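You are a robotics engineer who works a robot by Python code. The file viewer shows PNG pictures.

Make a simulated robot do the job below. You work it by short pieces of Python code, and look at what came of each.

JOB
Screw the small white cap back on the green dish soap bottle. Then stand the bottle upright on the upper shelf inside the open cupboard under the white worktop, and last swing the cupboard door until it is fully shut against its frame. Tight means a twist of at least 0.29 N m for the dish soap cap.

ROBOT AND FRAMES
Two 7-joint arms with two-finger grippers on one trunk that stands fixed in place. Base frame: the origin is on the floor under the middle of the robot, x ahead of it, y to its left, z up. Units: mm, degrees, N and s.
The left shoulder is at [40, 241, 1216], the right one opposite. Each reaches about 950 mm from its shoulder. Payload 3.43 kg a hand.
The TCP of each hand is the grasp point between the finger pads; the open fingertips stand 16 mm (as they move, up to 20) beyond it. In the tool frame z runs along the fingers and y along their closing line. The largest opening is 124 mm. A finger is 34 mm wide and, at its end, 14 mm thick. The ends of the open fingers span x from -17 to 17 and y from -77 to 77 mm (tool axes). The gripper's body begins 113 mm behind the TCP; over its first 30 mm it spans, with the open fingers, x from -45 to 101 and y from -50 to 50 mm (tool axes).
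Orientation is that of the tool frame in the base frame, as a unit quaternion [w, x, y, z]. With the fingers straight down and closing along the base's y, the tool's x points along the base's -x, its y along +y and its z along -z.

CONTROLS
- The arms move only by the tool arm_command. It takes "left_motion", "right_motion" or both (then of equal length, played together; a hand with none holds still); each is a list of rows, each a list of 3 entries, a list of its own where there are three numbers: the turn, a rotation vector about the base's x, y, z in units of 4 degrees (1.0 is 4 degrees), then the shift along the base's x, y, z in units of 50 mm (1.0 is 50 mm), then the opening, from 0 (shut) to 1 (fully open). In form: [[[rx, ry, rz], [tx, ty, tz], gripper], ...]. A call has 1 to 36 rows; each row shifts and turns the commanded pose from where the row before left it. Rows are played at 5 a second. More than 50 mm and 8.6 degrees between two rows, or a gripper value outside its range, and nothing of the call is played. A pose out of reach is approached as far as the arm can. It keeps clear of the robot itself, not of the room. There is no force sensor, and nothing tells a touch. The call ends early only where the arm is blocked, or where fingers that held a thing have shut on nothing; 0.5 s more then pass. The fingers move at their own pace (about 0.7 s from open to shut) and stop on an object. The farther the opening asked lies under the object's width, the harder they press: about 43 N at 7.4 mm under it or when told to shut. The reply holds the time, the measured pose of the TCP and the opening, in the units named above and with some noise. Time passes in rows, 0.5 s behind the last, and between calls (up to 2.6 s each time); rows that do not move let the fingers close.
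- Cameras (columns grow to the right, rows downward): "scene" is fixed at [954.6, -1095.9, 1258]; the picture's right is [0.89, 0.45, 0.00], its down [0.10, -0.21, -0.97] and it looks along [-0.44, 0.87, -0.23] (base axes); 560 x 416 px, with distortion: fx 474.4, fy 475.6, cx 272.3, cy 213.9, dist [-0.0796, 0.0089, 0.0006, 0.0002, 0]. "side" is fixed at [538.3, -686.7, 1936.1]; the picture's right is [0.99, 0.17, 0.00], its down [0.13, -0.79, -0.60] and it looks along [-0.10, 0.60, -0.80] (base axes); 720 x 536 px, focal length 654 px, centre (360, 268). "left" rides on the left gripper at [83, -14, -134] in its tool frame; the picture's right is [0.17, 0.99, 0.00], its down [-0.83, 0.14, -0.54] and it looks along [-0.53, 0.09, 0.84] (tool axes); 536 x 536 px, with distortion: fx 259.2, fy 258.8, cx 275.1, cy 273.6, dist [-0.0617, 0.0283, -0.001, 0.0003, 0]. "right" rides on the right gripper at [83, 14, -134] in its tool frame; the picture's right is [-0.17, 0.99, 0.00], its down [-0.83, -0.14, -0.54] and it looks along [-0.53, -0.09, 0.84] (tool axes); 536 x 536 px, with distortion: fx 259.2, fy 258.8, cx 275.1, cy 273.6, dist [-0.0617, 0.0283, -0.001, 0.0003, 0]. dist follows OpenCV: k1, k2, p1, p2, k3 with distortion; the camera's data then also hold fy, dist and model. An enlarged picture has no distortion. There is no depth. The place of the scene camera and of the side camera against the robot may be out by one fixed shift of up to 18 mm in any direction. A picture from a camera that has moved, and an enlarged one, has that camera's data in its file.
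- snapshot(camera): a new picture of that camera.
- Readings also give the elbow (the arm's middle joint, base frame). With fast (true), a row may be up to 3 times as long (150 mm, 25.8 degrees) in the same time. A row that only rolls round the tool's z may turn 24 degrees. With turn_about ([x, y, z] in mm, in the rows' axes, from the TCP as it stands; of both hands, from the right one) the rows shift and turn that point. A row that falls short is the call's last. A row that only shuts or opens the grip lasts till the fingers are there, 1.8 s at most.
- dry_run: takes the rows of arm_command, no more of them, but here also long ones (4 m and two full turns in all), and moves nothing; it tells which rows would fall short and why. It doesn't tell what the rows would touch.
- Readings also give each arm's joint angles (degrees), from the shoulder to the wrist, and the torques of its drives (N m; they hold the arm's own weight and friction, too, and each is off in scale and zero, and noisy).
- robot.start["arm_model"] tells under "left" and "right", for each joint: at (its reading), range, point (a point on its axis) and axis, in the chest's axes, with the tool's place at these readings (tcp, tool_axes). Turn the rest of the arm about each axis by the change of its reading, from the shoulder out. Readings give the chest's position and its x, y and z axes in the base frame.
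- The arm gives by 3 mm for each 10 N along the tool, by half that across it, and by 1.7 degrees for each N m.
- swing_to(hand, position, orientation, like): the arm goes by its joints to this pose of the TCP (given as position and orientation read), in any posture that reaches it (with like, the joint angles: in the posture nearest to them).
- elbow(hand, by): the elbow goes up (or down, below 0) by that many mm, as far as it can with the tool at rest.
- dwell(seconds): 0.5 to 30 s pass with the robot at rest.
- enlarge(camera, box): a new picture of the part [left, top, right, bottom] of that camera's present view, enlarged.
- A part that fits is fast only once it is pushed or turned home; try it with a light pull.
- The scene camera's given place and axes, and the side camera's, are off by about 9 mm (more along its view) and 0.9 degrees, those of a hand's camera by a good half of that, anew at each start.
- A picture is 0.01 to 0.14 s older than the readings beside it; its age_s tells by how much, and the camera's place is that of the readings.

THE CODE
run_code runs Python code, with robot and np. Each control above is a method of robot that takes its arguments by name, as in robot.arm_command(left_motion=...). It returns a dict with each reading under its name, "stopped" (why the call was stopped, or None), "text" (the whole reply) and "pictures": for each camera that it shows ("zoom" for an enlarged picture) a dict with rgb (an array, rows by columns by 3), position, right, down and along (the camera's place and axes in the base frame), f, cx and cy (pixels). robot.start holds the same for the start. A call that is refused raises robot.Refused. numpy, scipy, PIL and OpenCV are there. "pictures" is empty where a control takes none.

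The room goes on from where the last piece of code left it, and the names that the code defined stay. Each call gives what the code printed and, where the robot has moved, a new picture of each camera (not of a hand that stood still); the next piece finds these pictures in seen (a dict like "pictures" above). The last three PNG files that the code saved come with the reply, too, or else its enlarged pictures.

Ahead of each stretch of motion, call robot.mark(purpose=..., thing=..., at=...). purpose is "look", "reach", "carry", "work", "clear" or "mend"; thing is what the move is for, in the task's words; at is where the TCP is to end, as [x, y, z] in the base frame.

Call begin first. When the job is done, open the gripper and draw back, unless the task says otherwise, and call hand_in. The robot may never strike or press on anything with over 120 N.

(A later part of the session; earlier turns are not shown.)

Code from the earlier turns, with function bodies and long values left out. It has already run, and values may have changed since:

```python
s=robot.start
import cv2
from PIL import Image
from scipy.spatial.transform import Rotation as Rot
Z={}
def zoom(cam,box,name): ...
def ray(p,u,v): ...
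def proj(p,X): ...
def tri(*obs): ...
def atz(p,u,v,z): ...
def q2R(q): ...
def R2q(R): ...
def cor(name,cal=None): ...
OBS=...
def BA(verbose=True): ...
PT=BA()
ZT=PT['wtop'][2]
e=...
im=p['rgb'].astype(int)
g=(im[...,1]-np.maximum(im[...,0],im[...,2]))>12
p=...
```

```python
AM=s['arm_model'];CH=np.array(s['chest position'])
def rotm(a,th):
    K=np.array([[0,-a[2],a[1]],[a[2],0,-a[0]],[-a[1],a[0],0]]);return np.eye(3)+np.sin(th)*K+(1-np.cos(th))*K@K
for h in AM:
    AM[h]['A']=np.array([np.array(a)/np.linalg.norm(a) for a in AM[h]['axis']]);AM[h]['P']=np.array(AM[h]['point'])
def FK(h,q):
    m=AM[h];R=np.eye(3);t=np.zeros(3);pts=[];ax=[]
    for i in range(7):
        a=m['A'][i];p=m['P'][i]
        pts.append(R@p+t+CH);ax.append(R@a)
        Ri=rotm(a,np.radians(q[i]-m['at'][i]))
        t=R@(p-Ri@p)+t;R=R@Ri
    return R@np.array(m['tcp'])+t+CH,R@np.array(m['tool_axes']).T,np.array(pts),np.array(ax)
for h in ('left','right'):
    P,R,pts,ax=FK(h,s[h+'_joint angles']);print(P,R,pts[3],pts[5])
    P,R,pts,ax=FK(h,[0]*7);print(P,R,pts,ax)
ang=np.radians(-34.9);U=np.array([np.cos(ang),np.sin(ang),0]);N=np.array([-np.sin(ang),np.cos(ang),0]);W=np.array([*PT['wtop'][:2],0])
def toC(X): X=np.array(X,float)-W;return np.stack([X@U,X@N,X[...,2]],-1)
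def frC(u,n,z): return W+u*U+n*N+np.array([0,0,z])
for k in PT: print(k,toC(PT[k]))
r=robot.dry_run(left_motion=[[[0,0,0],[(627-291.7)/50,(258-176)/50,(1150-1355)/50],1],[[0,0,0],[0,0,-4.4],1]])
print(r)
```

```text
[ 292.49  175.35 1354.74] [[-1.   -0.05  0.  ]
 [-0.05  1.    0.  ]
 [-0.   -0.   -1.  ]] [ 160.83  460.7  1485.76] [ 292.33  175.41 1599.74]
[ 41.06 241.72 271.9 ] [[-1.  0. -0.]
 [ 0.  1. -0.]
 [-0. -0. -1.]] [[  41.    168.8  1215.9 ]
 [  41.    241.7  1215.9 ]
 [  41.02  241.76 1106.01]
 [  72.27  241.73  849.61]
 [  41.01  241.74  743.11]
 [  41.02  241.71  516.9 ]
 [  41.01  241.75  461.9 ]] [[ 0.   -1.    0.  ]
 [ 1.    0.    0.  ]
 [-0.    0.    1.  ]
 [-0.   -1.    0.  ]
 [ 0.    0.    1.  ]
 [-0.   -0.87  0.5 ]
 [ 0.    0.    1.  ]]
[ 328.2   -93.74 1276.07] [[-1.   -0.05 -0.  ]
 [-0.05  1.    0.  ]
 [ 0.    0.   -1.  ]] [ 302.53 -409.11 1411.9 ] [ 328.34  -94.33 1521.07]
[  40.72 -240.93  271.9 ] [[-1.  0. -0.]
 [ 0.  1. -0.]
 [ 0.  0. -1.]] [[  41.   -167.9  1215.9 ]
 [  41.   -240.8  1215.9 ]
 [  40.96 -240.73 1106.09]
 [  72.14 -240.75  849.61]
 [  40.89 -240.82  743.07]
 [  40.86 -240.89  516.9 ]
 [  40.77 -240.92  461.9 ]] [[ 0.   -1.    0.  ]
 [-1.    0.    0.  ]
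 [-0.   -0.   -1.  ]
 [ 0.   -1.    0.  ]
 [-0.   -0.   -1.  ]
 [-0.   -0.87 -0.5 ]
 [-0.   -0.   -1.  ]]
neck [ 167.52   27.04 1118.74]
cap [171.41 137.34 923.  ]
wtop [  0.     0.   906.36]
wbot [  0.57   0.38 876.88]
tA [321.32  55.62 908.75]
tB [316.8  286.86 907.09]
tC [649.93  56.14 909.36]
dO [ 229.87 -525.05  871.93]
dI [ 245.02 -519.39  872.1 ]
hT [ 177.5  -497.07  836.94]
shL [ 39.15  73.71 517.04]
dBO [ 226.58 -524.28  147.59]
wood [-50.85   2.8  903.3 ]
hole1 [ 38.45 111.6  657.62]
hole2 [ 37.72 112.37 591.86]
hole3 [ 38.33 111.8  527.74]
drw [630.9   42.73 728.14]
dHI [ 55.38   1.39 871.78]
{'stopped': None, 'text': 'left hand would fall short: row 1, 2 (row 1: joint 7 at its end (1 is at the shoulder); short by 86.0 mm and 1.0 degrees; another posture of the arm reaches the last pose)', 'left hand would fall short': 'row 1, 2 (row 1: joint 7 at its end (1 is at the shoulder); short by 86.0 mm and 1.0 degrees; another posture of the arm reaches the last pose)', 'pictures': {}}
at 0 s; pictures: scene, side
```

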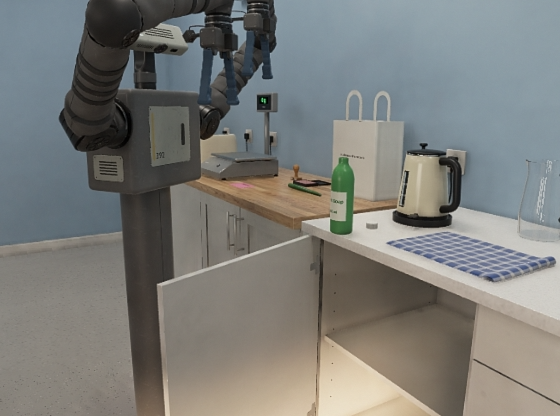

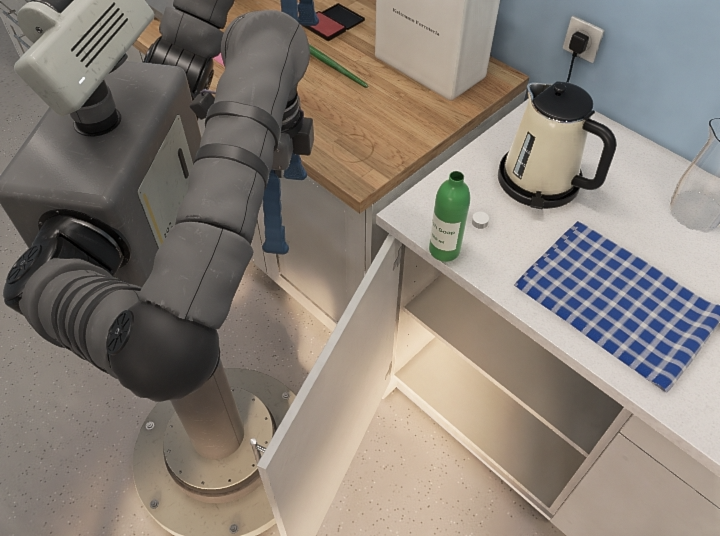

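```python
def mkR(yaw,pitch,roll=0):
    # tool z: heading yaw, pitched down by pitch; roll 0: tool x (camera) up/forward
    y,p=np.radians([yaw,pitch]);z=np.array([np.cos(p)*np.cos(y),np.cos(p)*np.sin(y),-np.sin(p)])
    x=np.array([np.sin(p)*np.cos(y),np.sin(p)*np.sin(y),np.cos(p)])
    return np.stack([x,np.cross(z,x),z],1)@rotm([0,0,1],np.radians(roll))
Z0={h:FK(h,[0]*7) for h in AM}
LO=np.array(AM['left']['range'])[:,0];HI=np.array(AM['left']['range'])[:,1]
def sp1(a,p,q):
    p=p-a*(a@p);q=q-a*(a@q);return np.arctan2(a@np.cross(p,q),p@q)
def sp2(a,b,p,q):
    # R(a,t1)R(b,t2)p=q
    c=a@b;al=(c*(b@p)-a@q)/(c*c-1);be=(c*(a@q)-b@p)/(c*c-1);x=np.cross(a,b)
    g2=(p@p-al*al-be*be-2*al*be*c)/(x@x)
    if g2<0: return []
    out=[]
    for sg in (1,-1):
        z=al*a+be*b+sg*np.sqrt(g2)*x;out.append((sp1(a,z,q),sp1(b,p,z)))
    return out
def dec3(a,b,c,R):
    out=[]
    for t1,t2 in sp2(a,b,c,R@c):
        R3=(rotm(a,t1)@rotm(b,t2)).T@R;v=np.cross(c,b)
        out.append(np.degrees([t1,t2,sp1(c,v,R3@v)]))
    return out
def swframe(d):
    up=np.array([0,0,1.])-d*d[2];up/=np.linalg.norm(up);return up,np.cross(up,d)  # second: to the left
def swivel(h,q):
    _,_,pts,_=FK(h,q);d=pts[5]-pts[1];d/=np.linalg.norm(d);up,lf=swframe(d);e=pts[3]-pts[1]
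    return np.degrees(np.arctan2((e@lf)*(1 if h=='left' else -1),e@up))
def IK(h,P,R,sw,lim=True):
    # sw: 0 elbow up, 90 outward, 180 down
    P0,R0,pts,ax=Z0[h];Sh,E0,W0=pts[1],pts[3],pts[5]
    Wt=np.array(P)-245*R[:,2];D=np.linalg.norm(Wt-Sh);l1=np.linalg.norm(E0-Sh);l2=np.linalg.norm(W0-E0)
    c=(D*D-l1*l1-l2*l2)/(2*l1*l2)
    if abs(c)>1: return []
    q4=np.arccos(c)+np.arccos((E0-Sh)@(W0-E0)/l1/l2)
    R4=rotm(ax[3],q4);w=E0+R4@(W0-E0)-Sh;w/=np.linalg.norm(w);e=E0-Sh;e=e-w*(w@e);e/=np.linalg.norm(e)
    d=(Wt-Sh)/D;up,lf=swframe(d);e2=np.cos(np.radians(sw))*up+np.sin(np.radians(sw))*lf*(1 if h=='left' else -1)
    Rs=np.stack([d,e2,np.cross(d,e2)],1)@np.stack([w,e,np.cross(w,e)],1).T
    out=[]
    for a in dec3(ax[0],ax[1],ax[2],Rs):
        if lim and (np.any(a<LO[:3]) or np.any(a>HI[:3])): continue
        for b in dec3(ax[4],ax[5],ax[6],(Rs@R4).T@R@R0.T):
            q=np.r_[a,np.degrees(q4),b]
            if not lim or (np.all(q>=LO) and np.all(q<=HI)): out.append(q)
    return out
for h in AM:
    sw=swivel(h,s[h+'_joint angles']);print(sw,IK(h,s[h+'_position'],q2R(s[h+'_orientation']),sw))
def boxd(X,lo,hi):
    lo=np.array(lo,float);hi=np.array(hi,float);d=np.abs(X-(lo+hi)/2)-(hi-lo)/2
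    return np.linalg.norm(np.maximum(d,0),axis=-1)+np.minimum(d.max(-1),0)
def cyld(X,c,r,z0,z1):
    d=np.stack([np.linalg.norm(X[:,:2]-np.array(c)[:2],axis=1)-r,np.abs(X[:,2]-(z0+z1)/2)-(z1-z0)/2],1)
    return np.linalg.norm(np.maximum(d,0),axis=-1)+np.minimum(d.max(-1),0)
HINGE=np.array([40.,44.])
def env(X,door=70):
    C=toC(X);a=np.radians(door);d1=np.array([np.cos(a),-np.sin(a)]);d2=np.array([np.sin(a),np.cos(a)])
    Dd=np.stack([(C[:,:2]-HINGE)@d1,(C[:,:2]-HINGE)@d2,C[:,2]],1)
    return dict(top=boxd(C,[0,0,876],[1500,640,906]),rail=boxd(C,[20,44,858],[620,600,876]),lw=boxd(C,[20,44,0],[38,600,876]),rw=boxd(C,[603,42,0],[1500,600,876]),
      shelf=boxd(C,[38,74,499],[605,580,517]),door=boxd(Dd,[0,-17,100],[600,0,872]),wood=boxd(C,[-1500,3,863],[-51,640,904]),
      kettle=cyld(X,[737,405],88,906,1147),trunk=boxd(X,[-130,-150,1020],[130,150,1310]),col=cyld(X,[0,0],70,0,1100))
def handpts(h,w):
    L=[]
    for sg in (1,-1):
        for z,yy,xx,r in ((11,w/2+7,10,7),(-5,w/2+8,7,8),(-25,w/2*.85+13,5,9),(-45,w/2*.68+18,5,9),(-65,w/2*.5+22,5,9),(-85,w/2*.33+26,5,9),(-105,w/2*.15+30,5,11)):
            for sx in (1,-1): L.append((sx*xx,sg*yy,z,r))
    for z in (-123,-145,-165):
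        for x in (-35,0,35):
            for y in (-40,0,40): L.append((x,y,z,10))
    cy=-14 if h=='left' else 14
    L+=[(87,cy,-143,22),(60,cy,-155,14),(85,cy,-168,10),(0,0,-190,38),(0,0,-215,42),(0,0,-245,50)]
    return np.array(L)
def armpts(h,q,w=64):
    P,R,pts,ax=FK(h,q);H=handpts(h,w);X=[P+H[:,:3]@R.T];r=[H[:,3]];nm=['fing']*28+['body']*27+['cam']*3+['wrist']*3
    t=np.linspace(30,310,10);X.append(pts[5]+np.outer(t,(pts[4]-pts[5])/np.linalg.norm(pts[4]-pts[5])));r.append(np.linspace(40,46,10));nm+=['fore']*10
    X.append(pts[3][None]);r.append([56]);nm+=['elbow']
    t=np.linspace(100,340,7);X.append(pts[1]+np.outer(t,(pts[2]-pts[1])/np.linalg.norm(pts[2]-pts[1])));r.append([50]*7);nm+=['upper']*7
    return np.concatenate(X),np.concatenate(r),nm
def clear(h,q,w=64,door=70,skip=()):
    X,r,nm=armpts(h,q,w);best=(1e9,)
    for k,d in env(X,door).items():
        if k in skip: continue
        d=d-r;i=d.argmin()
        if d[i]<best[0]: best=(round(float(d[i]),1),k,nm[i])
    return best
import time,itertools
t0=time.time();res=[]
for hg in (140,):
  for u,yaw,pitch in itertools.product((130,170,210,250,290),(15,25,35,45,55,65),(25,30,35,40,45)):
    R=mkR(yaw,pitch,180);P=frC(u,135,517+hg)
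    for sw in (-60,-30,0,30,60,90):
        Q=IK('left',P,R,sw);Q2=IK('left',P+[0,0,15],R,sw)
        if Q and Q2:
            c=min(clear('left',Q[0]),clear('left',Q2[0]));res.append((c,hg,u,yaw,pitch,sw,Q))
res.sort(key=lambda x:-x[0][0]);print(time.time()-t0,len(res))
for r in res[:25]: print(r[:6],[q.round() for q in r[6]])
```

```text
67.24795127613523 [array([ 157.7 ,   41.37, -103.92,  107.67, -162.86, -133.7 ,  120.44]), array([ 157.7 ,   41.37, -103.92,  107.67,  -81.81,  133.7 , -158.51]), array([ -22.31,  138.64,   76.08,  107.67, -162.86, -133.7 ,  120.44]), array([ -22.31,  138.64,   76.08,  107.67,  -81.81,  133.7 , -158.51])]
82.63066619445185 [array([ 125.52,   31.8 ,  -76.44,  112.06,  -97.63,  133.66, -142.08])]
0.8675906658172607 232
((6.8, 'top', 'fore'), 140, 250, 55, 40, 60) [array([  60.,   -8., -130.,   20.,   74.,  -74.,  141.]), array([  60.,   -8., -130.,   20., -147.,   74.,  -80.])]
((3.3, 'top', 'fore'), 140, 250, 55, 40, 90) [array([  55.,   -6., -101.,   20.,   48.,  -79.,  138.])]
((0.3, 'top', 'fore'), 140, 210, 65, 40, 60) [array([  62.,   -5., -129.,   28.,   81.,  -84.,  153.]), array([  62.,   -5., -129.,   28., -148.,   84.,  -76.])]
((-1.2, 'top', 'fore'), 140, 250, 45, 35, 60) [array([  63.,   -1., -130.,   39.,   60.,  -77.,  151.]), array([  63.,   -1., -130.,   39., -163.,   77.,  -72.])]
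((-1.4, 'top', 'fore'), 140, 210, 55, 35, 60) [array([  63.,    0., -130.,   42.,   69.,  -86.,  160.]), array([  63.,    0., -130.,   42., -161.,   86.,  -70.])]
((-3.8, 'top', 'fore'), 140, 290, 35, 35, 60) [array([  62.,   -2., -130.,   34.,   52.,  -66.,  142.])]
((-4.5, 'top', 'fore'), 140, 210, 65, 40, 90) [array([  56.,   -2., -100.,   28.,   56.,  -91.,  150.])]
((-5.1, 'top', 'fore'), 140, 170, 65, 35, 60) [array([  64.,    1., -130.,   44.,   78.,  -94.,  168.]), array([  64.,    1., -130.,   44., -159.,   94.,  -69.])]
((-7.4, 'top', 'fore'), 140, 250, 55, 45, 60) [array([  63.,   -4., -128.,   28.,   77.,  -73.,  141.]), array([  63.,   -4., -128.,   28., -143.,   73.,  -80.])]
((-9.0, 'door', 'fore'), 140, 290, 35, 30, 60) [array([  59.,   -4., -131.,   29.,   47.,  -68.,  146.])]
((-9.7, 'door', 'fore'), 140, 250, 45, 30, 60) [array([  60.,   -3., -131.,   34.,   57.,  -79.,  154.])]
((-10.3, 'door', 'fore'), 140, 210, 55, 30, 60) [array([  60.,   -3., -131.,   36.,   67.,  -88.,  161.])]
((-10.8, 'door', 'fore'), 140, 170, 65, 30, 60) [array([  60.,   -2., -131.,   37.,   76.,  -96.,  169.]), array([  60.,   -2., -131.,   37., -162.,   96.,  -70.])]
((-10.8, 'top', 'fore'), 140, 250, 45, 40, 60) [array([  65.,    2., -129.,   42.,   63.,  -74.,  148.]), array([  65.,    2., -129.,   42., -158.,   74.,  -74.])]
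((-11.1, 'top', 'fore'), 140, 210, 55, 40, 60) [array([  66.,    3., -129.,   46.,   71.,  -83.,  157.]), array([  66.,    3., -129.,   46., -157.,   83.,  -71.])]
((-11.2, 'top', 'fore'), 140, 250, 55, 45, 90) [array([  57.,   -1., -100.,   28.,   53.,  -80.,  137.])]
((-13.4, 'top', 'fore'), 140, 290, 35, 40, 60) [array([  64.,    0., -129.,   37.,   56.,  -64.,  137.]), array([  64.,    0., -129.,   37., -158.,   64.,  -77.])]
((-13.5, 'top', 'fore'), 140, 210, 65, 45, 60) [array([  65.,   -1., -128.,   34.,   83.,  -82.,  152.]), array([  65.,   -1., -128.,   34., -144.,   82.,  -75.])]
((-15.2, 'top', 'fore'), 140, 170, 65, 40, 60) [array([  66.,    4., -129.,   49.,   79.,  -91.,  166.]), array([  66.,    4., -129.,   49., -155.,   91.,  -68.])]
((-15.3, 'door', 'fore'), 140, 290, 35, 35, 90) [array([  54.,    2., -101.,   34.,   30.,  -70.,  134.])]
((-15.9, 'door', 'fore'), 140, 250, 35, 30, 60) [array([  63.,    4., -131.,   48.,   46.,  -78.,  156.])]
((-16.0, 'top', 'fore'), 140, 170, 55, 35, 60) [array([  66.,    7., -131.,   56.,   68.,  -92.,  169.])]
((-16.3, 'top', 'fore'), 140, 210, 45, 35, 60) [array([  66.,    6., -130.,   55.,   59.,  -84.,  161.])]
((-18.3, 'door', 'fore'), 140, 210, 45, 30, 60) [array([  63.,    4., -131.,   51.,   56.,  -88.,  164.])]
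((-18.5, 'top', 'fore'), 140, 210, 65, 45, 90) [array([ 57.,   2., -99.,  34.,  60., -91., 149.])]
at 0 s; pictures: none, as the robot has not moved
```

```python
from scipy.optimize import minimize,differential_evolution
def placecost(x,h,hg,door,n=125,lift=12,q4min=24):
    u,yaw,pitch,sw=x;R=mkR(yaw,pitch,180);P=frC(u,n,517+hg)
    Q=IK(h,P,R,sw,False);Q2=IK(h,P+[0,0,lift],R,sw,False)
    if not(Q and Q2): return 200+np.linalg.norm(P-245*R[:,2]-Z0[h][2][1])/10
    return -min(clear(h,Q[0],door=door)[0],clear(h,Q2[0],door=door)[0])+max(0,q4min-Q[0][3])*5
for h in('left','right'):
  for door in (70,80,90,100):
    for hg in (120,145,200):
        o=differential_evolution(placecost,[(90,450),(0,100),(0,60),(0,120)],args=(h,hg,door),maxiter=25,popsize=10,seed=1,tol=1e-3,polish=False)
        print(h,door,hg,o.x.round(),round(-o.fun,1))
```

```text
left 70 120 [227.  52.  40.  22.] 22.8
left 70 145 [219.  55.  35.  32.] 26.2
left 70 200 [227.  55.  25.  48.] 32.8
left 80 120 [195.  54.  36.  25.] 25.7
left 80 145 [215.  54.  31.  37.] 28.4
left 80 200 [189.  56.  22.  40.] 33.9
left 90 120 [187.  56.  32.  33.] 27.4
left 90 145 [174.  54.  28.  30.] 29.5
left 90 200 [174.  55.  21.  37.] 34.2
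left 100 120 [158.  55.  28.  30.] 29.0
left 100 145 [159.  54.  22.  33.] 30.7
left 100 200 [177.  53.  21.  36.] 34.3
right 70 120 [92. 43. 35. 66.] -43.2
right 70 145 [154.  54.  41.  78.] -3.7
right 70 200 [190.  55.  29.  93.] 26.0
right 80 120 [90. 52. 39. 77.] -30.8
right 80 145 [121.  55.  35. 104.] 3.7
right 80 200 [172.  54.  29. 100.] 26.6
right 90 120 [ 91.  51.  38. 105.] -12.4
right 90 145 [ 99.  57.  32. 113.] 4.2
right 90 200 [160.  56.  29. 101.] 26.6
right 100 120 [ 90.  51.  37. 104.] -12.4
right 100 145 [111.  54.  32. 108.] 4.2
right 100 200 [174.  55.  29. 101.] 26.6
at 0 s; pictures: none, as the robot has not moved
```

```python
def overlay(name,hq,fn,scale=1):
    p=cor(name);im=cv2.resize(p['rgb'].copy(),None,fx=scale,fy=scale)
    for h,q,w in hq:
        X,r,nm=armpts(h,q,w);uv=proj(p,X);d=(X-p['position'])@p['along']
        for a,b,c in zip(uv,r,d):
            if c>20: cv2.circle(im,tuple((a*scale).round().astype(int).tolist()),int(b*p['f']/c*scale),(255,255,0),1)
    Image.fromarray(im).save(fn)
hq=[(h,s[h+'_joint angles'],124) for h in AM]
overlay('side_arm',hq[1:],'o1.png');overlay('scene_arm',hq,'o2.png',1.5);overlay('side_0',hq[1:],'o3.png',1.3)
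```

```text
at 0 s; pictures: o1.png, o2.png, o3.png
```

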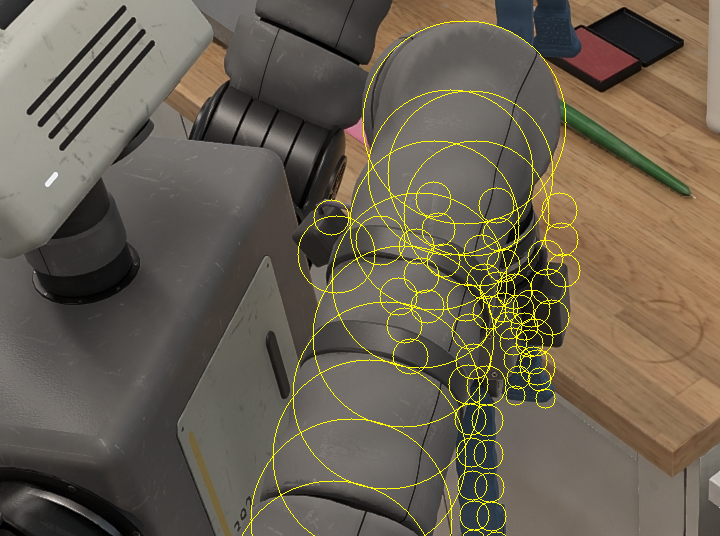

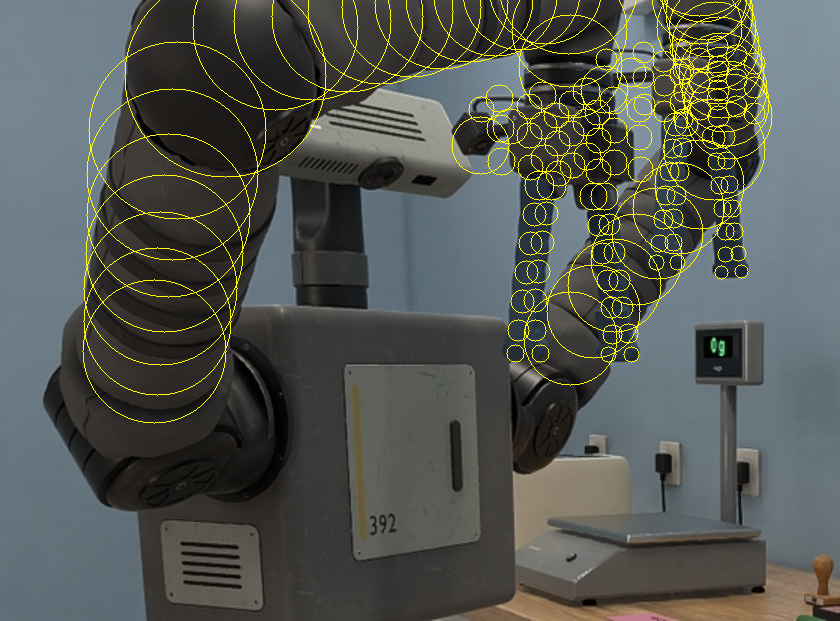

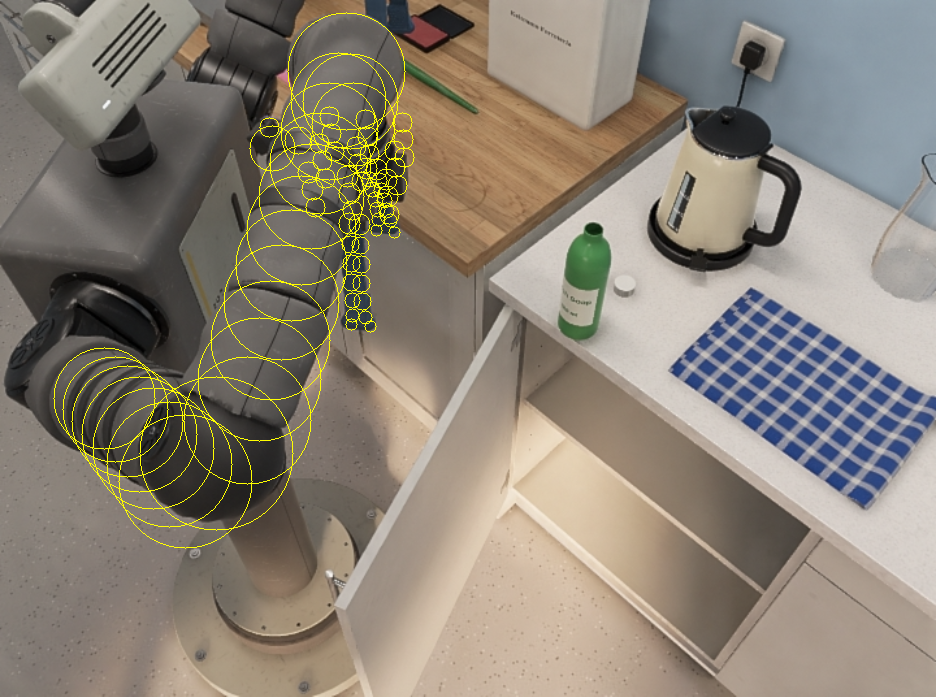

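```python
def placecost(x,h,hg,door,n=125,lift=6,q4min=24,q3min=-140,show=False):
    u,yaw,pitch,sw=x;R=mkR(yaw,pitch,180);P=frC(u,n,517+hg)
    Q=[q for q in IK(h,P,R,sw,False) if q[0]>0];Q2=IK(h,P+[0,0,lift],R,sw,False)
    if not(Q and Q2): return 200+np.linalg.norm(P-245*R[:,2]-Z0[h][2][1])/10
    if show: return [q.round() for q in Q],clear(h,Q[0],door=door),clear(h,Q2[0],door=door)
    return -min(clear(h,Q[0],door=door)[0],clear(h,Q2[0],door=door)[0])+max(0,q4min-Q[0][3])*5+max(0,q3min+abs(Q[0][2]))*5
for h,door,hg,q3 in [('left',70,hg,q3) for hg in (100,120,145,200) for q3 in (-144,-130,-110,-90)]+[('left',95,145,q3) for q3 in (-144,-130,-110,-90)]:
    o=differential_evolution(placecost,[(90,450),(0,100),(0,60),(0,120)],args=(h,hg,door,125,6,24,q3),maxiter=40,popsize=10,seed=1,tol=1e-3,polish=False)
    print(h,door,hg,q3,o.x.round(),round(-o.fun,1),placecost(o.x,h,hg,door,show=True))
```

```text
left 70 100 -144 [224.  55.  45.  46.] 7.3 ([array([  61.,   -7., -143.,   26.,   86.,  -67.,  144.]), array([  61.,   -7., -143.,   26., -130.,   67.,  -73.])], (7.6, 'door', 'fore'), (7.3, 'top', 'fore'))
left 70 100 -130 [226.  56.  46.  60.] 2.6 ([array([  59.,   -5., -129.,   24.,   76.,  -70.,  141.]), array([  59.,   -5., -129.,   24., -143.,   70.,  -77.])], (2.8, 'door', 'fore'), (2.6, 'top', 'fore'))
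left 70 100 -110 [230.  55.  47.  80.] -3.4 ([array([  56.,   -3., -110.,   24.,   60.,  -73.,  137.]), array([  56.,   -3., -110.,   24., -160.,   73.,  -83.])], (-3.1, 'door', 'fore'), (-3.4, 'top', 'fore'))
left 70 100 -90 [215.  62.  50. 100.] -8.4 ([array([ 53.,  -2., -90.,  24.,  50., -79., 137.]), array([  53.,   -2.,  -90.,   24., -175.,   79.,  -88.])], (-8.3, 'door', 'fore'), (-8.4, 'top', 'fore'))
left 70 120 -144 [229.  58.  42.  46.] 16.4 ([array([  61.,   -8., -144.,   24.,   89.,  -73.,  146.]), array([  61.,   -8., -144.,   24., -132.,   72.,  -74.])], (16.7, 'door', 'fore'), (16.4, 'top', 'fore'))
left 70 120 -130 [248.  52.  42.  61.] 10.8 ([array([  60.,   -6., -129.,   24.,   72.,  -71.,  141.]), array([  60.,   -6., -129.,   24., -148.,   71.,  -78.])], (10.8, 'door', 'fore'), (11.0, 'top', 'fore'))
left 70 120 -110 [232.  58.  44.  81.] 5.1 ([array([  57.,   -4., -110.,   24.,   60.,  -79.,  142.]), array([  57.,   -4., -110.,   24., -164.,   79.,  -83.])], (5.1, 'door', 'fore'), (5.2, 'top', 'fore'))
left 70 120 -90 [257.  51.  47. 101.] 0.1 ([array([ 54.,  -3., -90.,  24.,  42., -74., 129.]), array([  54.,   -3.,  -90.,   24., -179.,   74.,  -92.])], (0.3, 'door', 'fore'), (0.1, 'top', 'fore'))
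left 70 145 -144 [255.  52.  37.  46.] 25.8 ([array([  63.,   -9., -144.,   26.,   82.,  -74.,  147.]), array([  63.,   -9., -144.,   26., -139.,   74.,  -74.])], (25.8, 'trunk', 'upper'), (25.8, 'top', 'fore'))
left 70 145 -130 [257.  53.  38.  60.] 21.7 ([array([  61.,   -8., -130.,   24.,   72.,  -76.,  145.]), array([  61.,   -8., -130.,   24., -151.,   76.,  -78.])], (21.7, 'door', 'fore'), (21.7, 'top', 'fore'))
left 70 145 -110 [253.  55.  40.  82.] 14.8 ([array([  57.,   -5., -109.,   24.,   56.,  -81.,  142.]), array([  57.,   -5., -109.,   24., -170.,   81.,  -84.])], (14.8, 'door', 'fore'), (15.2, 'top', 'fore'))
left 70 145 -90 [260.  54.  43. 102.] 10.2 ([array([ 55.,  -4., -89.,  24.,  42., -81., 135.]), array([ 55.,  -4., -89.,  24., 176.,  81., -91.])], (10.5, 'door', 'fore'), (10.4, 'top', 'fore'))
left 70 200 -144 [234.  55.  25.  52.] 33.1 ([array([  68.,   -5., -138.,   43.,   77.,  -97.,  167.]), array([  68.,   -5., -138.,   43., -162.,   97.,  -71.])], (33.2, 'trunk', 'upper'), (33.1, 'top', 'fore'))
left 70 200 -130 [243.  56.  26.  61.] 32.8 ([array([  65.,   -5., -130.,   37.,   71.,  -97.,  162.]), array([  65.,   -5., -130.,   37., -168.,   97.,  -77.])], (32.8, 'trunk', 'upper'), (32.8, 'top', 'fore'))
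left 70 200 -110 [274.  53.  30.  82.] 31.1 ([array([  60.,   -6., -110.,   28.,   52.,  -92.,  149.]), array([  60.,   -6., -110.,   28.,  178.,   92.,  -86.])], (31.1, 'trunk', 'upper'), (31.1, 'top', 'body'))
left 70 200 -90 [270.  57.  32. 102.] 25.3 ([array([ 56.,  -7., -90.,  24.,  38., -93., 144.]), array([ 56.,  -7., -90.,  24., 163.,  93., -92.])], (25.3, 'door', 'fore'), (25.8, 'top', 'wrist'))
left 95 145 -144 [205.  55.  26.  48.] 30.2 ([array([  61.,   -7., -144.,   36.,   76.,  -90.,  167.]), array([  61.,   -7., -144.,   36., -158.,   90.,  -66.])], (30.2, 'trunk', 'upper'), (30.7, 'top', 'fore'))
left 95 145 -130 [245.  51.  30.  65.] 29.5 ([array([  57.,   -7., -127.,   26.,   61.,  -83.,  153.]), array([  57.,   -7., -127.,   26., -167.,   83.,  -75.])], (29.5, 'trunk', 'upper'), (29.5, 'top', 'fore'))
left 95 145 -110 [240.  55.  33.  83.] 24.5 ([array([  55.,   -6., -110.,   24.,   51.,  -85.,  148.]), array([  55.,   -6., -110.,   24., -179.,   85.,  -81.])], (24.6, 'door', 'fore'), (24.6, 'top', 'fore'))
left 95 145 -90 [244.  57.  37. 102.] 19.9 ([array([ 53.,  -5., -90.,  24.,  38., -86., 142.]), array([ 53.,  -5., -90.,  24., 168.,  86., -88.])], (19.9, 'door', 'fore'), (20.0, 'top', 'fore'))
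at 0 s; pictures: none, as the robot has not moved
```

```python
B=PT['neck'].copy();CAP=PT['cap'].copy()
for sw in (50,70,90,110,130):
    print('sw',sw)
    print(' cap',[(q.round(),clear('left',q,60,skip=('top',))) for q in IK('left',[*CAP[:2],929],mkR(-37,90),sw) if q[5]>0 and q[0]>0])
    print(' neck',[(q.round()) for q in IK('left',[*B[:2],1135],mkR(90,90),sw) if q[5]>0 and q[0]>0])
    print(' side',[(q.round(),clear('left',q)) for q in IK('left',[*B[:2],1054],mkR(54,38,180),sw) if q[5]>0 and q[0]>0])
    for yaw,pitch in ((50,10),(40,25),(55,25)):
        print(' right',yaw,pitch,[(q.round(),clear('right',q)) for q in IK('right',[*B[:2],1010],mkR(yaw,pitch,180),sw) if q[5]>0 and q[0]>-20])
print('bag',atz(cor('side_0'),451,99,904),atz(cor('side_0'),376,54,904),atz(cor('side_0'),486,74,904),tri((cor('left_0'),423,290),(cor('scene_0'),376,201)),tri((cor('left_0'),520,412),(cor('scene_0'),378,123)))
```

```text
sw 50
 cap [(array([ 111.,   28., -137.,   76.,  -80.,   73.,  -25.]), (35.0, 'rail', 'fing'))]
 neck [array([ 134.,   25., -132.,   87.,  -76.,   91.,  105.])]
 side [(array([ 119.,   11., -126.,  107., -142.,  119.,  -78.]), (61.4, 'trunk', 'upper'))]
 right 50 10 [(array([ 104.,    6., -134.,  109.,  139.,   62.,  -57.]), (51.1, 'trunk', 'upper'))]
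 right 40 25 []
 right 55 25 [(array([ 110.,    8., -130.,  107.,  163.,   36.,  -62.]), (54.7, 'trunk', 'upper'))]
sw 70
 cap [(array([ 100.,   35., -115.,   76., -103.,   88.,  -25.]), (35.0, 'rail', 'fing'))]
 neck [array([ 121.,   32., -111.,   87.,  -98.,  107.,  106.])]
 side []
 right 50 10 [(array([  91.,   15., -119.,  109.,  144.,   54.,  -75.]), (62.6, 'door', 'cam'))]
 right 40 25 []
 right 55 25 []
sw 90
 cap [(array([  86.,   38.,  -90.,   76., -126.,  105.,  -31.]), (35.0, 'rail', 'fing'))]
 neck [array([ 106.,   34.,  -87.,   87., -123.,  128.,  100.])]
 side []
 right 50 10 [(array([  76.,   20., -102.,  109.,  152.,   47.,  -97.]), (62.6, 'door', 'cam'))]
 right 40 25 []
 right 55 25 []
sw 110
 cap [(array([  71.,   35.,  -65.,   76., -151.,  124.,  -44.]), (35.0, 'rail', 'fing'))]
 neck [array([  91.,   30.,  -64.,   87., -159.,  157.,   78.])]
 side []
 right 50 10 [(array([  60.,   21.,  -83.,  109.,  164.,   44., -123.]), (62.7, 'door', 'cam'))]
 right 40 25 []
 right 55 25 [(array([  65.,   20.,  -78.,  107., -163.,   51., -151.]), (74.6, 'trunk', 'upper'))]
sw 130
 cap []
 neck []
 side []
 right 50 10 []
 right 40 25 []
 right 55 25 []
bag [530.99 661.79 904.  ] [316.33 815.73 904.  ] [611.39 779.24 904.  ] (array([540.02, 657.07, 907.82]), array([2.7, 2.7])) (array([ 543.11,  672.93, 1221.72]), array([24.43, 24.43]))
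at 0 s; pictures: none, as the robot has not moved
```

```python
def q567(h,P,R,sw):
    Q=[q for q in IK(h,P,R,sw,False) if q[5]>0 and q[1]<90]
    if not Q: return None
    q=Q[0].copy()
    if q[4]>60:q[4]-=360
    return q
for pitch in (15,25,35,45):
    for yaw in (-20,0,20,40,60,80):
        print('R',pitch,yaw,[ (lambda q: None if q is None else q[4:].round().astype(int).tolist())(q567('right',[*B[:2],1000],mkR(yaw,pitch,180),sw)) for sw in (70,90,110,130,150)])
for yaw in (0,20,30,40,54):
    print('L',yaw,[ (lambda q: None if q is None else q[4:].round().astype(int).tolist())(q567('left',[*B[:2],1054],mkR(yaw,38,180),sw)) for sw in (45,60,70,90,110)])
```

```text
R 15 -20 [[-201, 140, -112], [-230, 151, -133], [-252, 152, -147], [-265, 143, -153], [-274, 129, -153]]
R 15 0 [[-202, 123, -103], [-221, 129, -121], [-237, 127, -136], [-247, 120, -146], [-254, 107, -152]]
R 15 20 [[-203, 99, -95], [-213, 100, -112], [-221, 98, -128], [-226, 92, -142], [-230, 84, -154]]
R 15 40 [[-205, 68, -86], [-204, 66, -106], [-202, 64, -126], [-199, 63, -146], [-197, 62, -167]]
R 15 60 [[-213, 32, -69], [-189, 28, -105], [-167, 31, -144], [-156, 41, -175], [-155, 52, 161]]
R 15 80 [[49, 15, 31], [-39, 12, 108], [-84, 27, 133], [-104, 44, 131], [-120, 62, 123]]
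R 25 -20 [[-185, 131, -106], [-213, 144, -127], [-240, 151, -146], [-257, 148, -157], [-268, 136, -160]]
R 25 0 [[-186, 114, -100], [-206, 124, -120], [-224, 128, -138], [-239, 126, -151], [-248, 117, -161]]
R 25 20 [[-186, 92, -96], [-197, 98, -115], [-208, 101, -133], [-217, 101, -150], [-224, 97, -165]]
R 25 40 [[-185, 62, -94], [-185, 66, -116], [-187, 71, -137], [-190, 75, -157], [-194, 79, -177]]
R 25 60 [[-180, 28, -94], [-160, 34, -131], [-154, 44, -159], [-155, 57, 179], [-161, 69, 159]]
R 25 80 [[-15, 9, 101], [-79, 22, 146], [-101, 39, 146], [-117, 57, 139], [-133, 74, 128]]
R 35 -20 [[-170, 122, -102], [-197, 137, -122], [-225, 148, -143], [-248, 151, -159], [-262, 143, -166]]
R 35 0 [[-170, 106, -100], [-190, 119, -119], [-211, 128, -139], [-230, 131, -156], [-243, 126, -168]]
R 35 20 [[-169, 85, -101], [-182, 96, -120], [-195, 104, -139], [-208, 109, -157], [-220, 109, -173]]
R 35 40 [[-164, 58, -106], [-168, 69, -127], [-175, 79, -146], [-184, 87, -166], [-194, 94, 175]]
R 35 60 [[-145, 29, -123], [-142, 43, -149], [-147, 58, -169], [-155, 72, 173], [-167, 86, 155]]
R 35 80 [[-63, 19, 147], [-92, 35, 155], [-111, 53, 150], [-127, 70, 141], [-144, 87, 129]]
R 45 -20 [[-156, 114, -101], [-182, 130, -118], [-210, 144, -139], [-238, 152, -159], [-257, 149, -171]]
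R 45 0 [[-155, 98, -103], [-175, 114, -120], [-198, 127, -140], [-220, 135, -159], [-238, 135, -175]]
R 45 20 [[-152, 80, -108], [-167, 94, -125], [-183, 107, -144], [-201, 116, -163], [-217, 121, 179]]
R 45 40 [[-144, 58, -120], [-153, 73, -137], [-165, 86, -155], [-179, 99, -174], [-194, 108, 167]]
R 45 60 [[-121, 37, -147], [-130, 54, -162], [-142, 71, -177], [-156, 86, 167], [-172, 101, 150]]
R 45 80 [[-75, 33, 155], [-98, 49, 156], [-117, 67, 150], [-135, 84, 140], [-154, 101, 126]]
L 0 [[-160, 68, -76], [-162, 80, -93], [-166, 87, -103], [-176, 103, -125], [-190, 118, -149]]
L 20 [[-150, 89, -74], [-161, 104, -89], [-169, 114, -100], [-191, 134, -126], [-221, 155, -160]]
L 30 [[-146, 97, -74], [-159, 113, -88], [-170, 125, -100], [-201, 150, -131], None]
L 40 [[-141, 104, -73], [-158, 122, -88], [-171, 135, -100], [-223, 177, -149], None]
L 54 [[-136, 113, -74], [-156, 132, -88], [-174, 147, -102], None, None]
at 0 s; pictures: none, as the robot has not moved
```

```python
for pitch in (0,8,15):
    for yaw in (90,100,110):
        print('R',pitch,yaw,[ (lambda q: None if q is None else q[3:].round().astype(int).tolist())(q567('right',[*B[:2],1015],mkR(yaw,pitch,0),sw)) for sw in (70,90,110,130,150)])
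CMD={h:(np.array(s[h+'_position']),q2R(s[h+'_orientation']),1.0) for h in AM}
LAST=s
def rows_of(h,path):
    P,R,g=CMD[h];rows=[]
    for P2,R2,g2 in path:
        rv=np.degrees(Rot.from_matrix(R2@R.T).as_rotvec())
        rows.append([(rv/4).tolist(),((np.array(P2)-P)/50).tolist(),float(np.clip(g2,0,1))]);P,R=np.array(P2),R2
    return rows
def stats(rows): return len(rows),round(max(np.linalg.norm(r[0])*4 for r in rows),1),round(max(np.linalg.norm(r[1])*50 for r in rows),1)
def dry(**paths):
    kw={h+'_motion':rows_of(h,p) for h,p in paths.items()}
    print({k:stats(v) for k,v in kw.items()},robot.dry_run(**kw)['text'])
def report(r):
    print('t',r['time'],'stopped',r['stopped'])
    for h in AM:
        P=np.array(r[h+'_position']);R=q2R(r[h+'_orientation']);q=r[h+'_joint angles']
        print(h,P,'err',P-CMD[h][0],np.degrees(Rot.from_matrix(R@CMD[h][1].T).as_rotvec()),'w',r[h+'_width'],'q',q,'sw',round(swivel(h,q)),'tq',r[h+'_joint torques'])
def go(quiet=False,**paths):
    global LAST
    r=robot.arm_command(**{h+'_motion':rows_of(h,p) for h,p in paths.items()})
    for h,p in paths.items(): CMD[h]=(np.array(p[-1][0],float),p[-1][1],p[-1][2])
    LAST=r
    if r['stopped'] or 'short' in r['text']: print(r['text'])
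    if not quiet: report(r)
    return r
def ease(n,a=0.25):
    t=np.arange(1,n+1)/n;v=1/(1-a)
    return np.where(t<a,v*t*t/(2*a),np.where(t>1-a,1-v*(1-t)**2/(2*a),v*(t-a/2)))
def bez(pts,t):
    pts=[np.array(p,float) for p in pts]
    while len(pts)>1: pts=[a+(b-a)*t for a,b in zip(pts,pts[1:])]
    return pts[0]
def slerp(R0,R1,t): return Rot.from_rotvec(Rot.from_matrix(R1@R0.T).as_rotvec()*t).as_matrix()@R0
def Rz(a): return rotm([0,0,1],np.radians(a))
def line(h,P,R=None,g=None,n=5,start=None):
    P0,R0,g0=start or CMD[h];R=R0 if R is None else R;g=g0 if g is None else g
    return [(P0+(np.array(P)-P0)*t,slerp(R0,R,t),g) for t in ease(n)]
def follow(h,path,sws,q0=None):
    q=np.array(LAST[h+'_joint angles'] if q0 is None else q0,float);out=[]
    sws=np.broadcast_to(sws,len(path))
    for (P,R,g),sw in zip(path,sws):
        Q=IK(h,P,R,sw,False)
        if not Q: out.append(None);continue
        Q=[q+(x-q+180)%360-180 for x in Q];q=min(Q,key=lambda x:np.abs(x-q).sum());out.append(q)
    return out
def bottled(X,c=None,z0=906):
    c=B if c is None else c
    return np.minimum(cyld(X,c,32,z0,z0+178),cyld(X,c,18,z0,z0+215))
def armarm(ql,qr,wl,wr):
    X,r,n1=armpts('left',ql,wl);Y,r2,n2=armpts('right',qr,wr)
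    D=np.linalg.norm(X[:,None]-Y[None],axis=2)-r[:,None]-r2[None];i,j=np.unravel_index(D.argmin(),D.shape);return round(D[i,j]),n1[i],n2[j]
def botclear(h,q,w):
    X,r,nm=armpts(h,q,w);d=bottled(X)-r;return round(d.min()),nm[d.argmin()]
n=28
RR=mkR(100,8,0);GR=np.array([*B[:2],1018.])
RL=mkR(-37,90)
PL0,RL0,_=CMD['left'];PR0,RR0,_=CMD['right']
print(np.degrees(Rot.from_matrix(RL@RL0.T).as_rotvec()),np.degrees(Rot.from_matrix(RR@RR0.T).as_rotvec()))
pre=GR-75*RR[:,2]
tl=np.r_[ease(21,.15),np.ones(n-21)]
pl=[(bez([PL0,[480,250,1330],[*CAP[:2],1300],[*CAP[:2],1200],[*CAP[:2],1000]],t),slerp(RL0,RL,a),1-0.5*min(1,t*2.5)) for t,a in zip(ease(n),tl)]
tr=np.r_[ease(25,.2),np.ones(n-25)]
pr=[(bez([PR0,[470,-120,1180],pre-120*RR[:,2],pre],t),slerp(RR0,RR,a),1-0.15*min(1,t*2)) for t,a in zip(ease(n),tr)]
for swl,swr in ((67,83),(90,120)):
    QL=follow('left',pl,np.linspace(67,swl,n));QR=follow('right',pr,np.linspace(83,swr,n))
    for i in range(1,n,2):
        print(i,pl[i][0].round(),QL[i].round()[3:],clear('left',QL[i],pl[i][2]*124),botclear('left',QL[i],pl[i][2]*124),'|',pr[i][0].round(),QR[i].round(),clear('right',QR[i],110),botclear('right',QR[i],110),armarm(QL[i],QR[i],100,110))
dry(left=pl,right=pr)
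```

```text
R 0 90 [[78, 31, 45, -151], [78, 2, 38, -129], [78, -34, 40, -105], [78, -65, 49, -91], [78, -90, 63, -87]]
R 0 100 [[66, 12, 61, -141], [66, -12, 57, -126], [66, -39, 60, -112], [66, -65, 67, -103], [66, -88, 79, -100]]
R 0 110 [[49, -3, 81, -140], [49, -24, 80, -130], [49, -46, 82, -122], [49, -69, 88, -116], [49, -92, 97, -114]]
R 8 90 [[81, 24, 36, -138], [81, -14, 32, -110], [81, -51, 39, -87], [81, -80, 52, -78], [81, -102, 67, -78]]
R 8 100 [[69, 5, 54, -131], [69, -22, 52, -114], [69, -50, 58, -100], [69, -75, 68, -93], [69, -99, 81, -93]]
R 8 110 [[54, -8, 75, -132], [54, -30, 74, -121], [54, -54, 78, -113], [54, -77, 86, -108], [54, -100, 97, -108]]
R 15 90 [[83, 12, 30, -122], [83, -31, 31, -91], [83, -66, 41, -73], [83, -91, 56, -68], [83, -112, 73, -72]]
R 15 100 [[71, -3, 49, -120], [71, -32, 50, -103], [71, -60, 58, -91], [71, -85, 70, -86], [71, -108, 85, -87]]
R 15 110 [[57, -14, 70, -125], [57, -37, 71, -114], [57, -61, 77, -106], [57, -84, 87, -103], [57, -108, 99, -104]]
[ -0.     0.   140.25] [ 55.14  68.87 -67.14]
1 [ 302.  180. 1354.] [ 107.  -82.  133. -155.] (107.7, 'trunk', 'upper') (312, 'fing') | [ 332.  -94. 1272.] [ 125.   33.  -78.  111.  -96.  132. -141.] (94.7, 'trunk', 'upper') (308, 'fing') (149, 'fing', 'fing')
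3 [ 332.  191. 1350.] [ 104.  -84.  132. -145.] (107.1, 'trunk', 'upper') (276, 'fing') | [ 349.  -96. 1260.] [ 125.   35.  -83.  109.  -91.  126. -139.] (98.2, 'trunk', 'upper') (291, 'fing') (164, 'fing', 'fing')
5 [ 380.  207. 1342.] [  99.  -88.  131. -136.] (105.5, 'trunk', 'upper') (235, 'fing') | [ 378.  -97. 1239.] [ 123.   38.  -89.  106.  -84.  118. -136.] (101.8, 'trunk', 'upper') (265, 'fing') (192, 'fing', 'fing')
7 [ 438.  224. 1330.] [  91.  -92.  130. -127.] (102.6, 'trunk', 'upper') (201, 'fing') | [ 415.  -94. 1210.] [ 119.   39.  -94.  100.  -78.  111. -135.] (103.2, 'trunk', 'upper') (231, 'fing') (224, 'fing', 'fing')
9 [ 491.  236. 1314.] [  83.  -95.  129. -116.] (99.3, 'trunk', 'upper') (178, 'fing') | [ 450.  -85. 1180.] [ 114.   38.  -96.   94.  -73.  105. -133.] (102.8, 'trunk', 'upper') (199, 'fing') (241, 'cam', 'cam')
11 [ 535.  245. 1293.] [  76.  -98.  128. -104.] (96.2, 'trunk', 'upper') (160, 'fing') | [ 483.  -71. 1151.] [ 108.   37.  -98.   88.  -67.  100. -131.] (101.2, 'trunk', 'upper') (169, 'fing') (255, 'cam', 'cam')
13 [ 570.  251. 1267.] [ 71. -99. 125. -90.] (93.8, 'trunk', 'upper') (138, 'fing') | [ 512.  -52. 1122.] [ 102.   35.  -98.   81.  -60.   94. -129.] (98.7, 'trunk', 'upper') (142, 'fing') (246, 'fing', 'fing')
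15 [ 595.  255. 1234.] [ 68. -99. 121. -74.] (92.7, 'trunk', 'upper') (103, 'fing') | [ 536.  -29. 1096.] [  96.   33.  -98.   76.  -52.   89. -127.] (95.7, 'trunk', 'upper') (118, 'fing') (219, 'fing', 'fing')
17 [ 612.  257. 1194.] [ 68. -98. 116. -56.] (68.5, 'kettle', 'fing') (69, 'fing') | [ 555.   -3. 1073.] [  91.   31.  -98.   73.  -44.   82. -124.] (92.7, 'trunk', 'upper') (101, 'fing') (186, 'fing', 'fing')
19 [ 622.  258. 1145.] [ 71. -97. 110. -42.] (51.6, 'kettle', 'fing') (46, 'fing') | [ 569.   25. 1054.] [  86.   30.  -99.   71.  -34.   74. -122.] (90.1, 'trunk', 'upper') (89, 'fing') (152, 'fing', 'fing')
21 [ 626.  259. 1089.] [ 74. -97. 103. -35.] (47.2, 'kettle', 'fing') (32, 'fing') | [ 575.   55. 1040.] [  83.   28.  -99.   72.  -24.   66. -120.] (87.2, 'trunk', 'upper') (75, 'fing') (119, 'fing', 'fing')
23 [ 627.  259. 1042.] [ 76. -97.  97. -32.] (46.6, 'kettle', 'fing') (30, 'fing') | [ 576.   78. 1032.] [  81.   26. -100.   72.  -19.   61. -120.] (84.6, 'trunk', 'upper') (62, 'fing') (97, 'fing', 'fing')
25 [ 627.  259. 1011.] [ 76. -98.  94. -29.] (44.8, 'kettle', 'body') (30, 'fing') | [ 575.   92. 1029.] [  81.   25. -100.   72.  -17.   60. -120.] (82.3, 'trunk', 'upper') (52, 'fing') (86, 'fing', 'fing')
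27 [ 627.  259. 1000.] [ 77. -98.  93. -29.] (44.8, 'kettle', 'body') (30, 'fing') | [ 574.   97. 1028.] [  81.   24. -100.   72.  -17.   59. -120.] (81.5, 'trunk', 'upper') (48, 'fing') (82, 'fing', 'fing')
1 [ 302.  180. 1354.] [ 107.  -83.  134. -155.] (107.9, 'trunk', 'upper') (312, 'fing') | [ 332.  -94. 1272.] [ 124.   32.  -76.  111.  -98.  133. -141.] (94.4, 'trunk', 'upper') (308, 'fing') (149, 'fing', 'fing')
3 [ 332.  191. 1350.] [ 104.  -87.  134. -145.] (107.9, 'trunk', 'upper') (276, 'fing') | [ 349.  -96. 1260.] [ 121.   35.  -78.  109.  -95.  130. -139.] (97.4, 'trunk', 'upper') (291, 'fing') (164, 'fing', 'fing')
5 [ 380.  207. 1342.] [  99.  -92.  135. -136.] (107.0, 'trunk', 'upper') (235, 'fing') | [ 378.  -97. 1239.] [ 117.   37.  -80.  106.  -91.  124. -136.] (101.1, 'trunk', 'upper') (265, 'fing') (192, 'fing', 'fing')
7 [ 438.  224. 1330.] [  91.  -99.  136. -127.] (104.8, 'trunk', 'upper') (201, 'fing') | [ 415.  -94. 1210.] [ 110.   38.  -82.  100.  -88.  119. -134.] (102.8, 'trunk', 'upper') (231, 'fing') (224, 'fing', 'fing')
9 [ 491.  236. 1314.] [  83. -105.  136. -118.] (102.1, 'trunk', 'upper') (178, 'fing') | [ 450.  -85. 1180.] [ 103.   38.  -81.   94.  -85.  114. -131.] (102.5, 'trunk', 'upper') (199, 'fing') (241, 'cam', 'cam')
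11 [ 535.  245. 1293.] [  76. -110.  136. -106.] (99.3, 'trunk', 'upper') (160, 'fing') | [ 483.  -71. 1151.] [  95.   37.  -79.   88.  -82.  110. -128.] (100.8, 'trunk', 'upper') (169, 'fing') (255, 'cam', 'cam')
13 [ 570.  251. 1267.] [  71. -113.  135.  -93.] (97.1, 'trunk', 'upper') (138, 'fing') | [ 512.  -52. 1122.] [  88.   35.  -76.   81.  -79.  105. -124.] (98.0, 'trunk', 'upper') (142, 'fing') (246, 'fing', 'fing')
15 [ 595.  255. 1234.] [  68. -115.  132.  -77.] (96.2, 'trunk', 'upper') (103, 'fing') | [ 536.  -29. 1096.] [  82.   33.  -74.   76.  -74.   99. -120.] (94.5, 'trunk', 'upper') (118, 'fing') (219, 'fing', 'fing')
17 [ 612.  257. 1194.] [  68. -116.  128.  -59.] (68.5, 'kettle', 'fing') (69, 'fing') | [ 555.   -3. 1073.] [  76.   30.  -71.   73.  -69.   92. -115.] (91.0, 'trunk', 'upper') (101, 'fing') (186, 'fing', 'fing')
19 [ 622.  258. 1145.] [  71. -117.  123.  -45.] (51.6, 'kettle', 'fing') (46, 'fing') | [ 569.   25. 1054.] [  70.   28.  -69.   71.  -64.   83. -110.] (87.7, 'trunk', 'upper') (89, 'fing') (152, 'fing', 'fing')
21 [ 626.  259. 1089.] [  74. -119.  118.  -40.] (47.2, 'kettle', 'fing') (32, 'fing') | [ 575.   55. 1040.] [  65.   26.  -67.   72.  -59.   75. -104.] (84.3, 'trunk', 'upper') (75, 'fing') (119, 'fing', 'fing')
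23 [ 627.  259. 1042.] [  76. -121.  114.  -36.] (46.6, 'kettle', 'fing') (30, 'fing') | [ 576.   78. 1032.] [  62.   24.  -65.   72.  -59.   70. -101.] (81.0, 'trunk', 'upper') (62, 'fing') (97, 'fing', 'fing')
25 [ 627.  259. 1011.] [  76. -123.  112.  -35.] (44.8, 'kettle', 'body') (30, 'fing') | [ 575.   92. 1029.] [ 60.  22. -63.  72. -61.  69. -99.] (77.9, 'trunk', 'upper') (52, 'fing') (86, 'fing', 'fing')
27 [ 627.  259. 1000.] [  77. -125.  113.  -35.] (44.8, 'kettle', 'body') (30, 'fing') | [ 574.   97. 1028.] [ 59.  21. -61.  72. -65.  70. -98.] (76.0, 'trunk', 'upper') (49, 'fing') (82, 'fing', 'fing')
{'left_motion': (28, np.float64(7.9), np.float64(31.3)), 'right_motion': (28, np.float64(5.5), np.float64(24.2))} every row is in reach
at 0 s; pictures: scene, side
```

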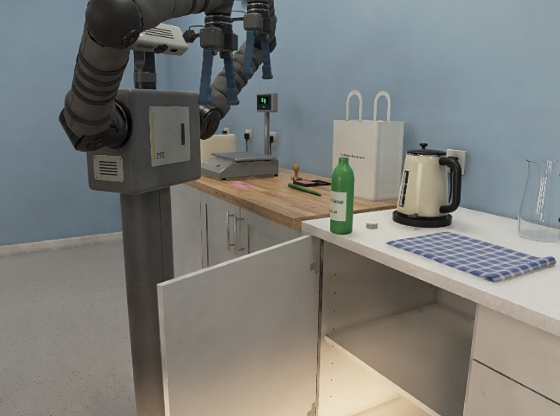

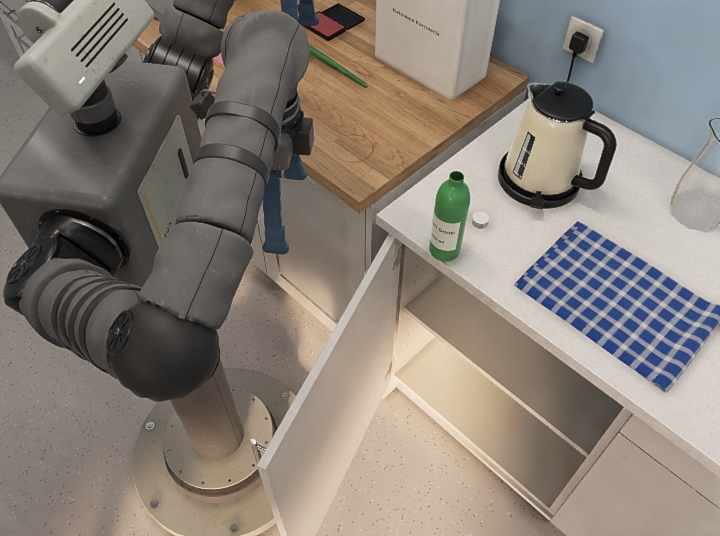

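```python
RR=mkR(92,6,0);GR=np.array([*B[:2],1022.]);pre=GR-70*RR[:,2]
pl=[(bez([PL0,[480,250,1330],[*CAP[:2],1300],[*CAP[:2],1200],[*CAP[:2],975]],t),slerp(RL0,RL,a),1-0.5*min(1,t*2.5)) for t,a in zip(ease(n),tl)]
pr=[(bez([PR0,[470,-120,1180],pre-120*RR[:,2],pre],t),slerp(RR0,RR,a),1-0.15*min(1,t*4)) for t,a in zip(ease(n),tr)]
d=robot.dry_run(left_motion=rows_of('left',pl),right_motion=rows_of('right',pr))['text'];print(d,stats(rows_of('left',pl)))
if 'every row' in d:
    robot.mark(purpose='reach',thing='small white cap (left hand) and green dish soap bottle (right hand)',at=pl[-1][0].round().tolist())
    r=go(left=pl,right=pr)
```

```text
every row is in reach (28, np.float64(7.9), np.float64(31.4))
t 6.0 stopped None
left [629.2 258.1 972.2] err [ 1.73 -0.48 -2.8 ] [-0.22  0.07  0.38] w 62.1 q [103.0, 35.8, -112.0, 76.2, -104.4, 94.3, -28.0] sw 72 tq [15.94, -1.06, 11.55, -2.49, 0.04, -0.16, 0.16]
right [ 565.7   99.8 1029.8] err [ 2.09 -0.97  0.48] [-0.13  0.05  0.01] w 104.7 q [52.5, 23.6, -56.5, 82.9, -68.1, 56.5, -86.6] sw 124 tq [18.11, -0.36, 7.23, 4.13, 0.69, -0.11, 0.03]
at 6 s; pictures: scene, right, left, side
```

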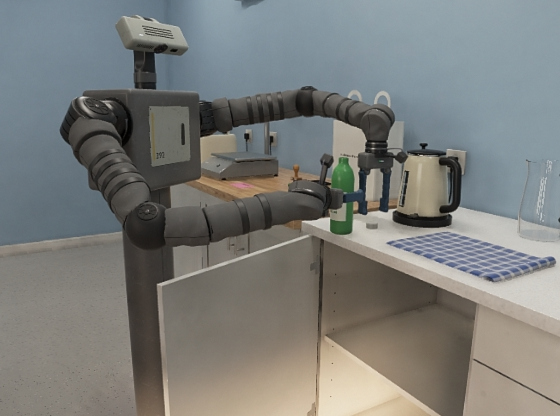

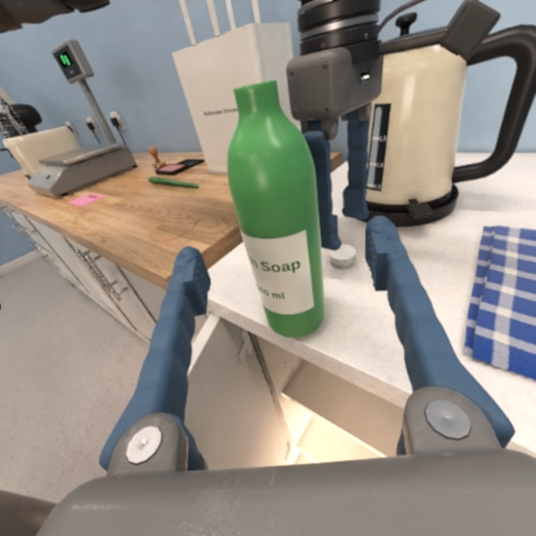

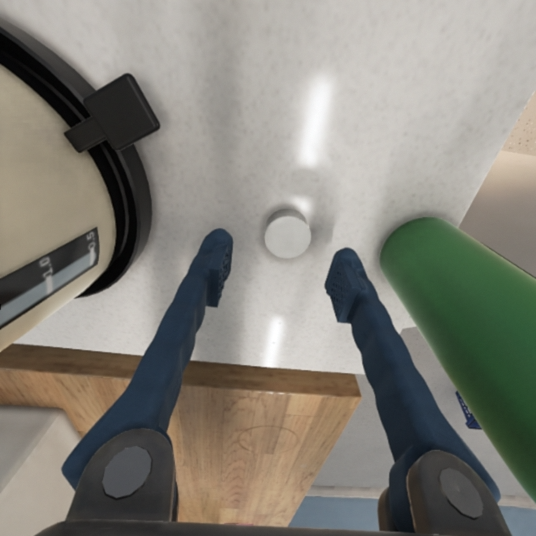

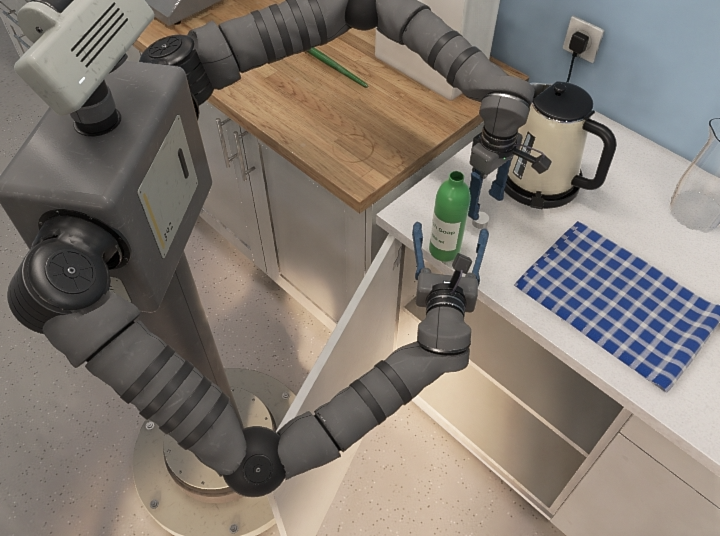

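```python
def keep(tag):
    for k,p in seen.items(): Z[k+'_'+tag]=p
keep('1')
r=robot.snapshot(camera='left');print(r['text'])
r=robot.snapshot(camera='left');print(r['text'])
for h in AM: print(FK(h,LAST[h+'_joint angles'])[0])
p=zoom('left',[200,160,380,340],'left_1a');print(p['position'])
p=zoom('right',[215,70,395,350],'right_1a');print(p['position'])
p=zoom('scene',[320,165,410,245],'scene_1a')
```

```text
taken
taken
[629.79 258.9  973.47]
[ 566.34  100.38 1029.53]
[ 703.1  220.8 1106.9]
[ 584.3  -23.  1125.1]
at 6 s; pictures: 032_zoom.png, 033_zoom.png, 034_zoom.png
```

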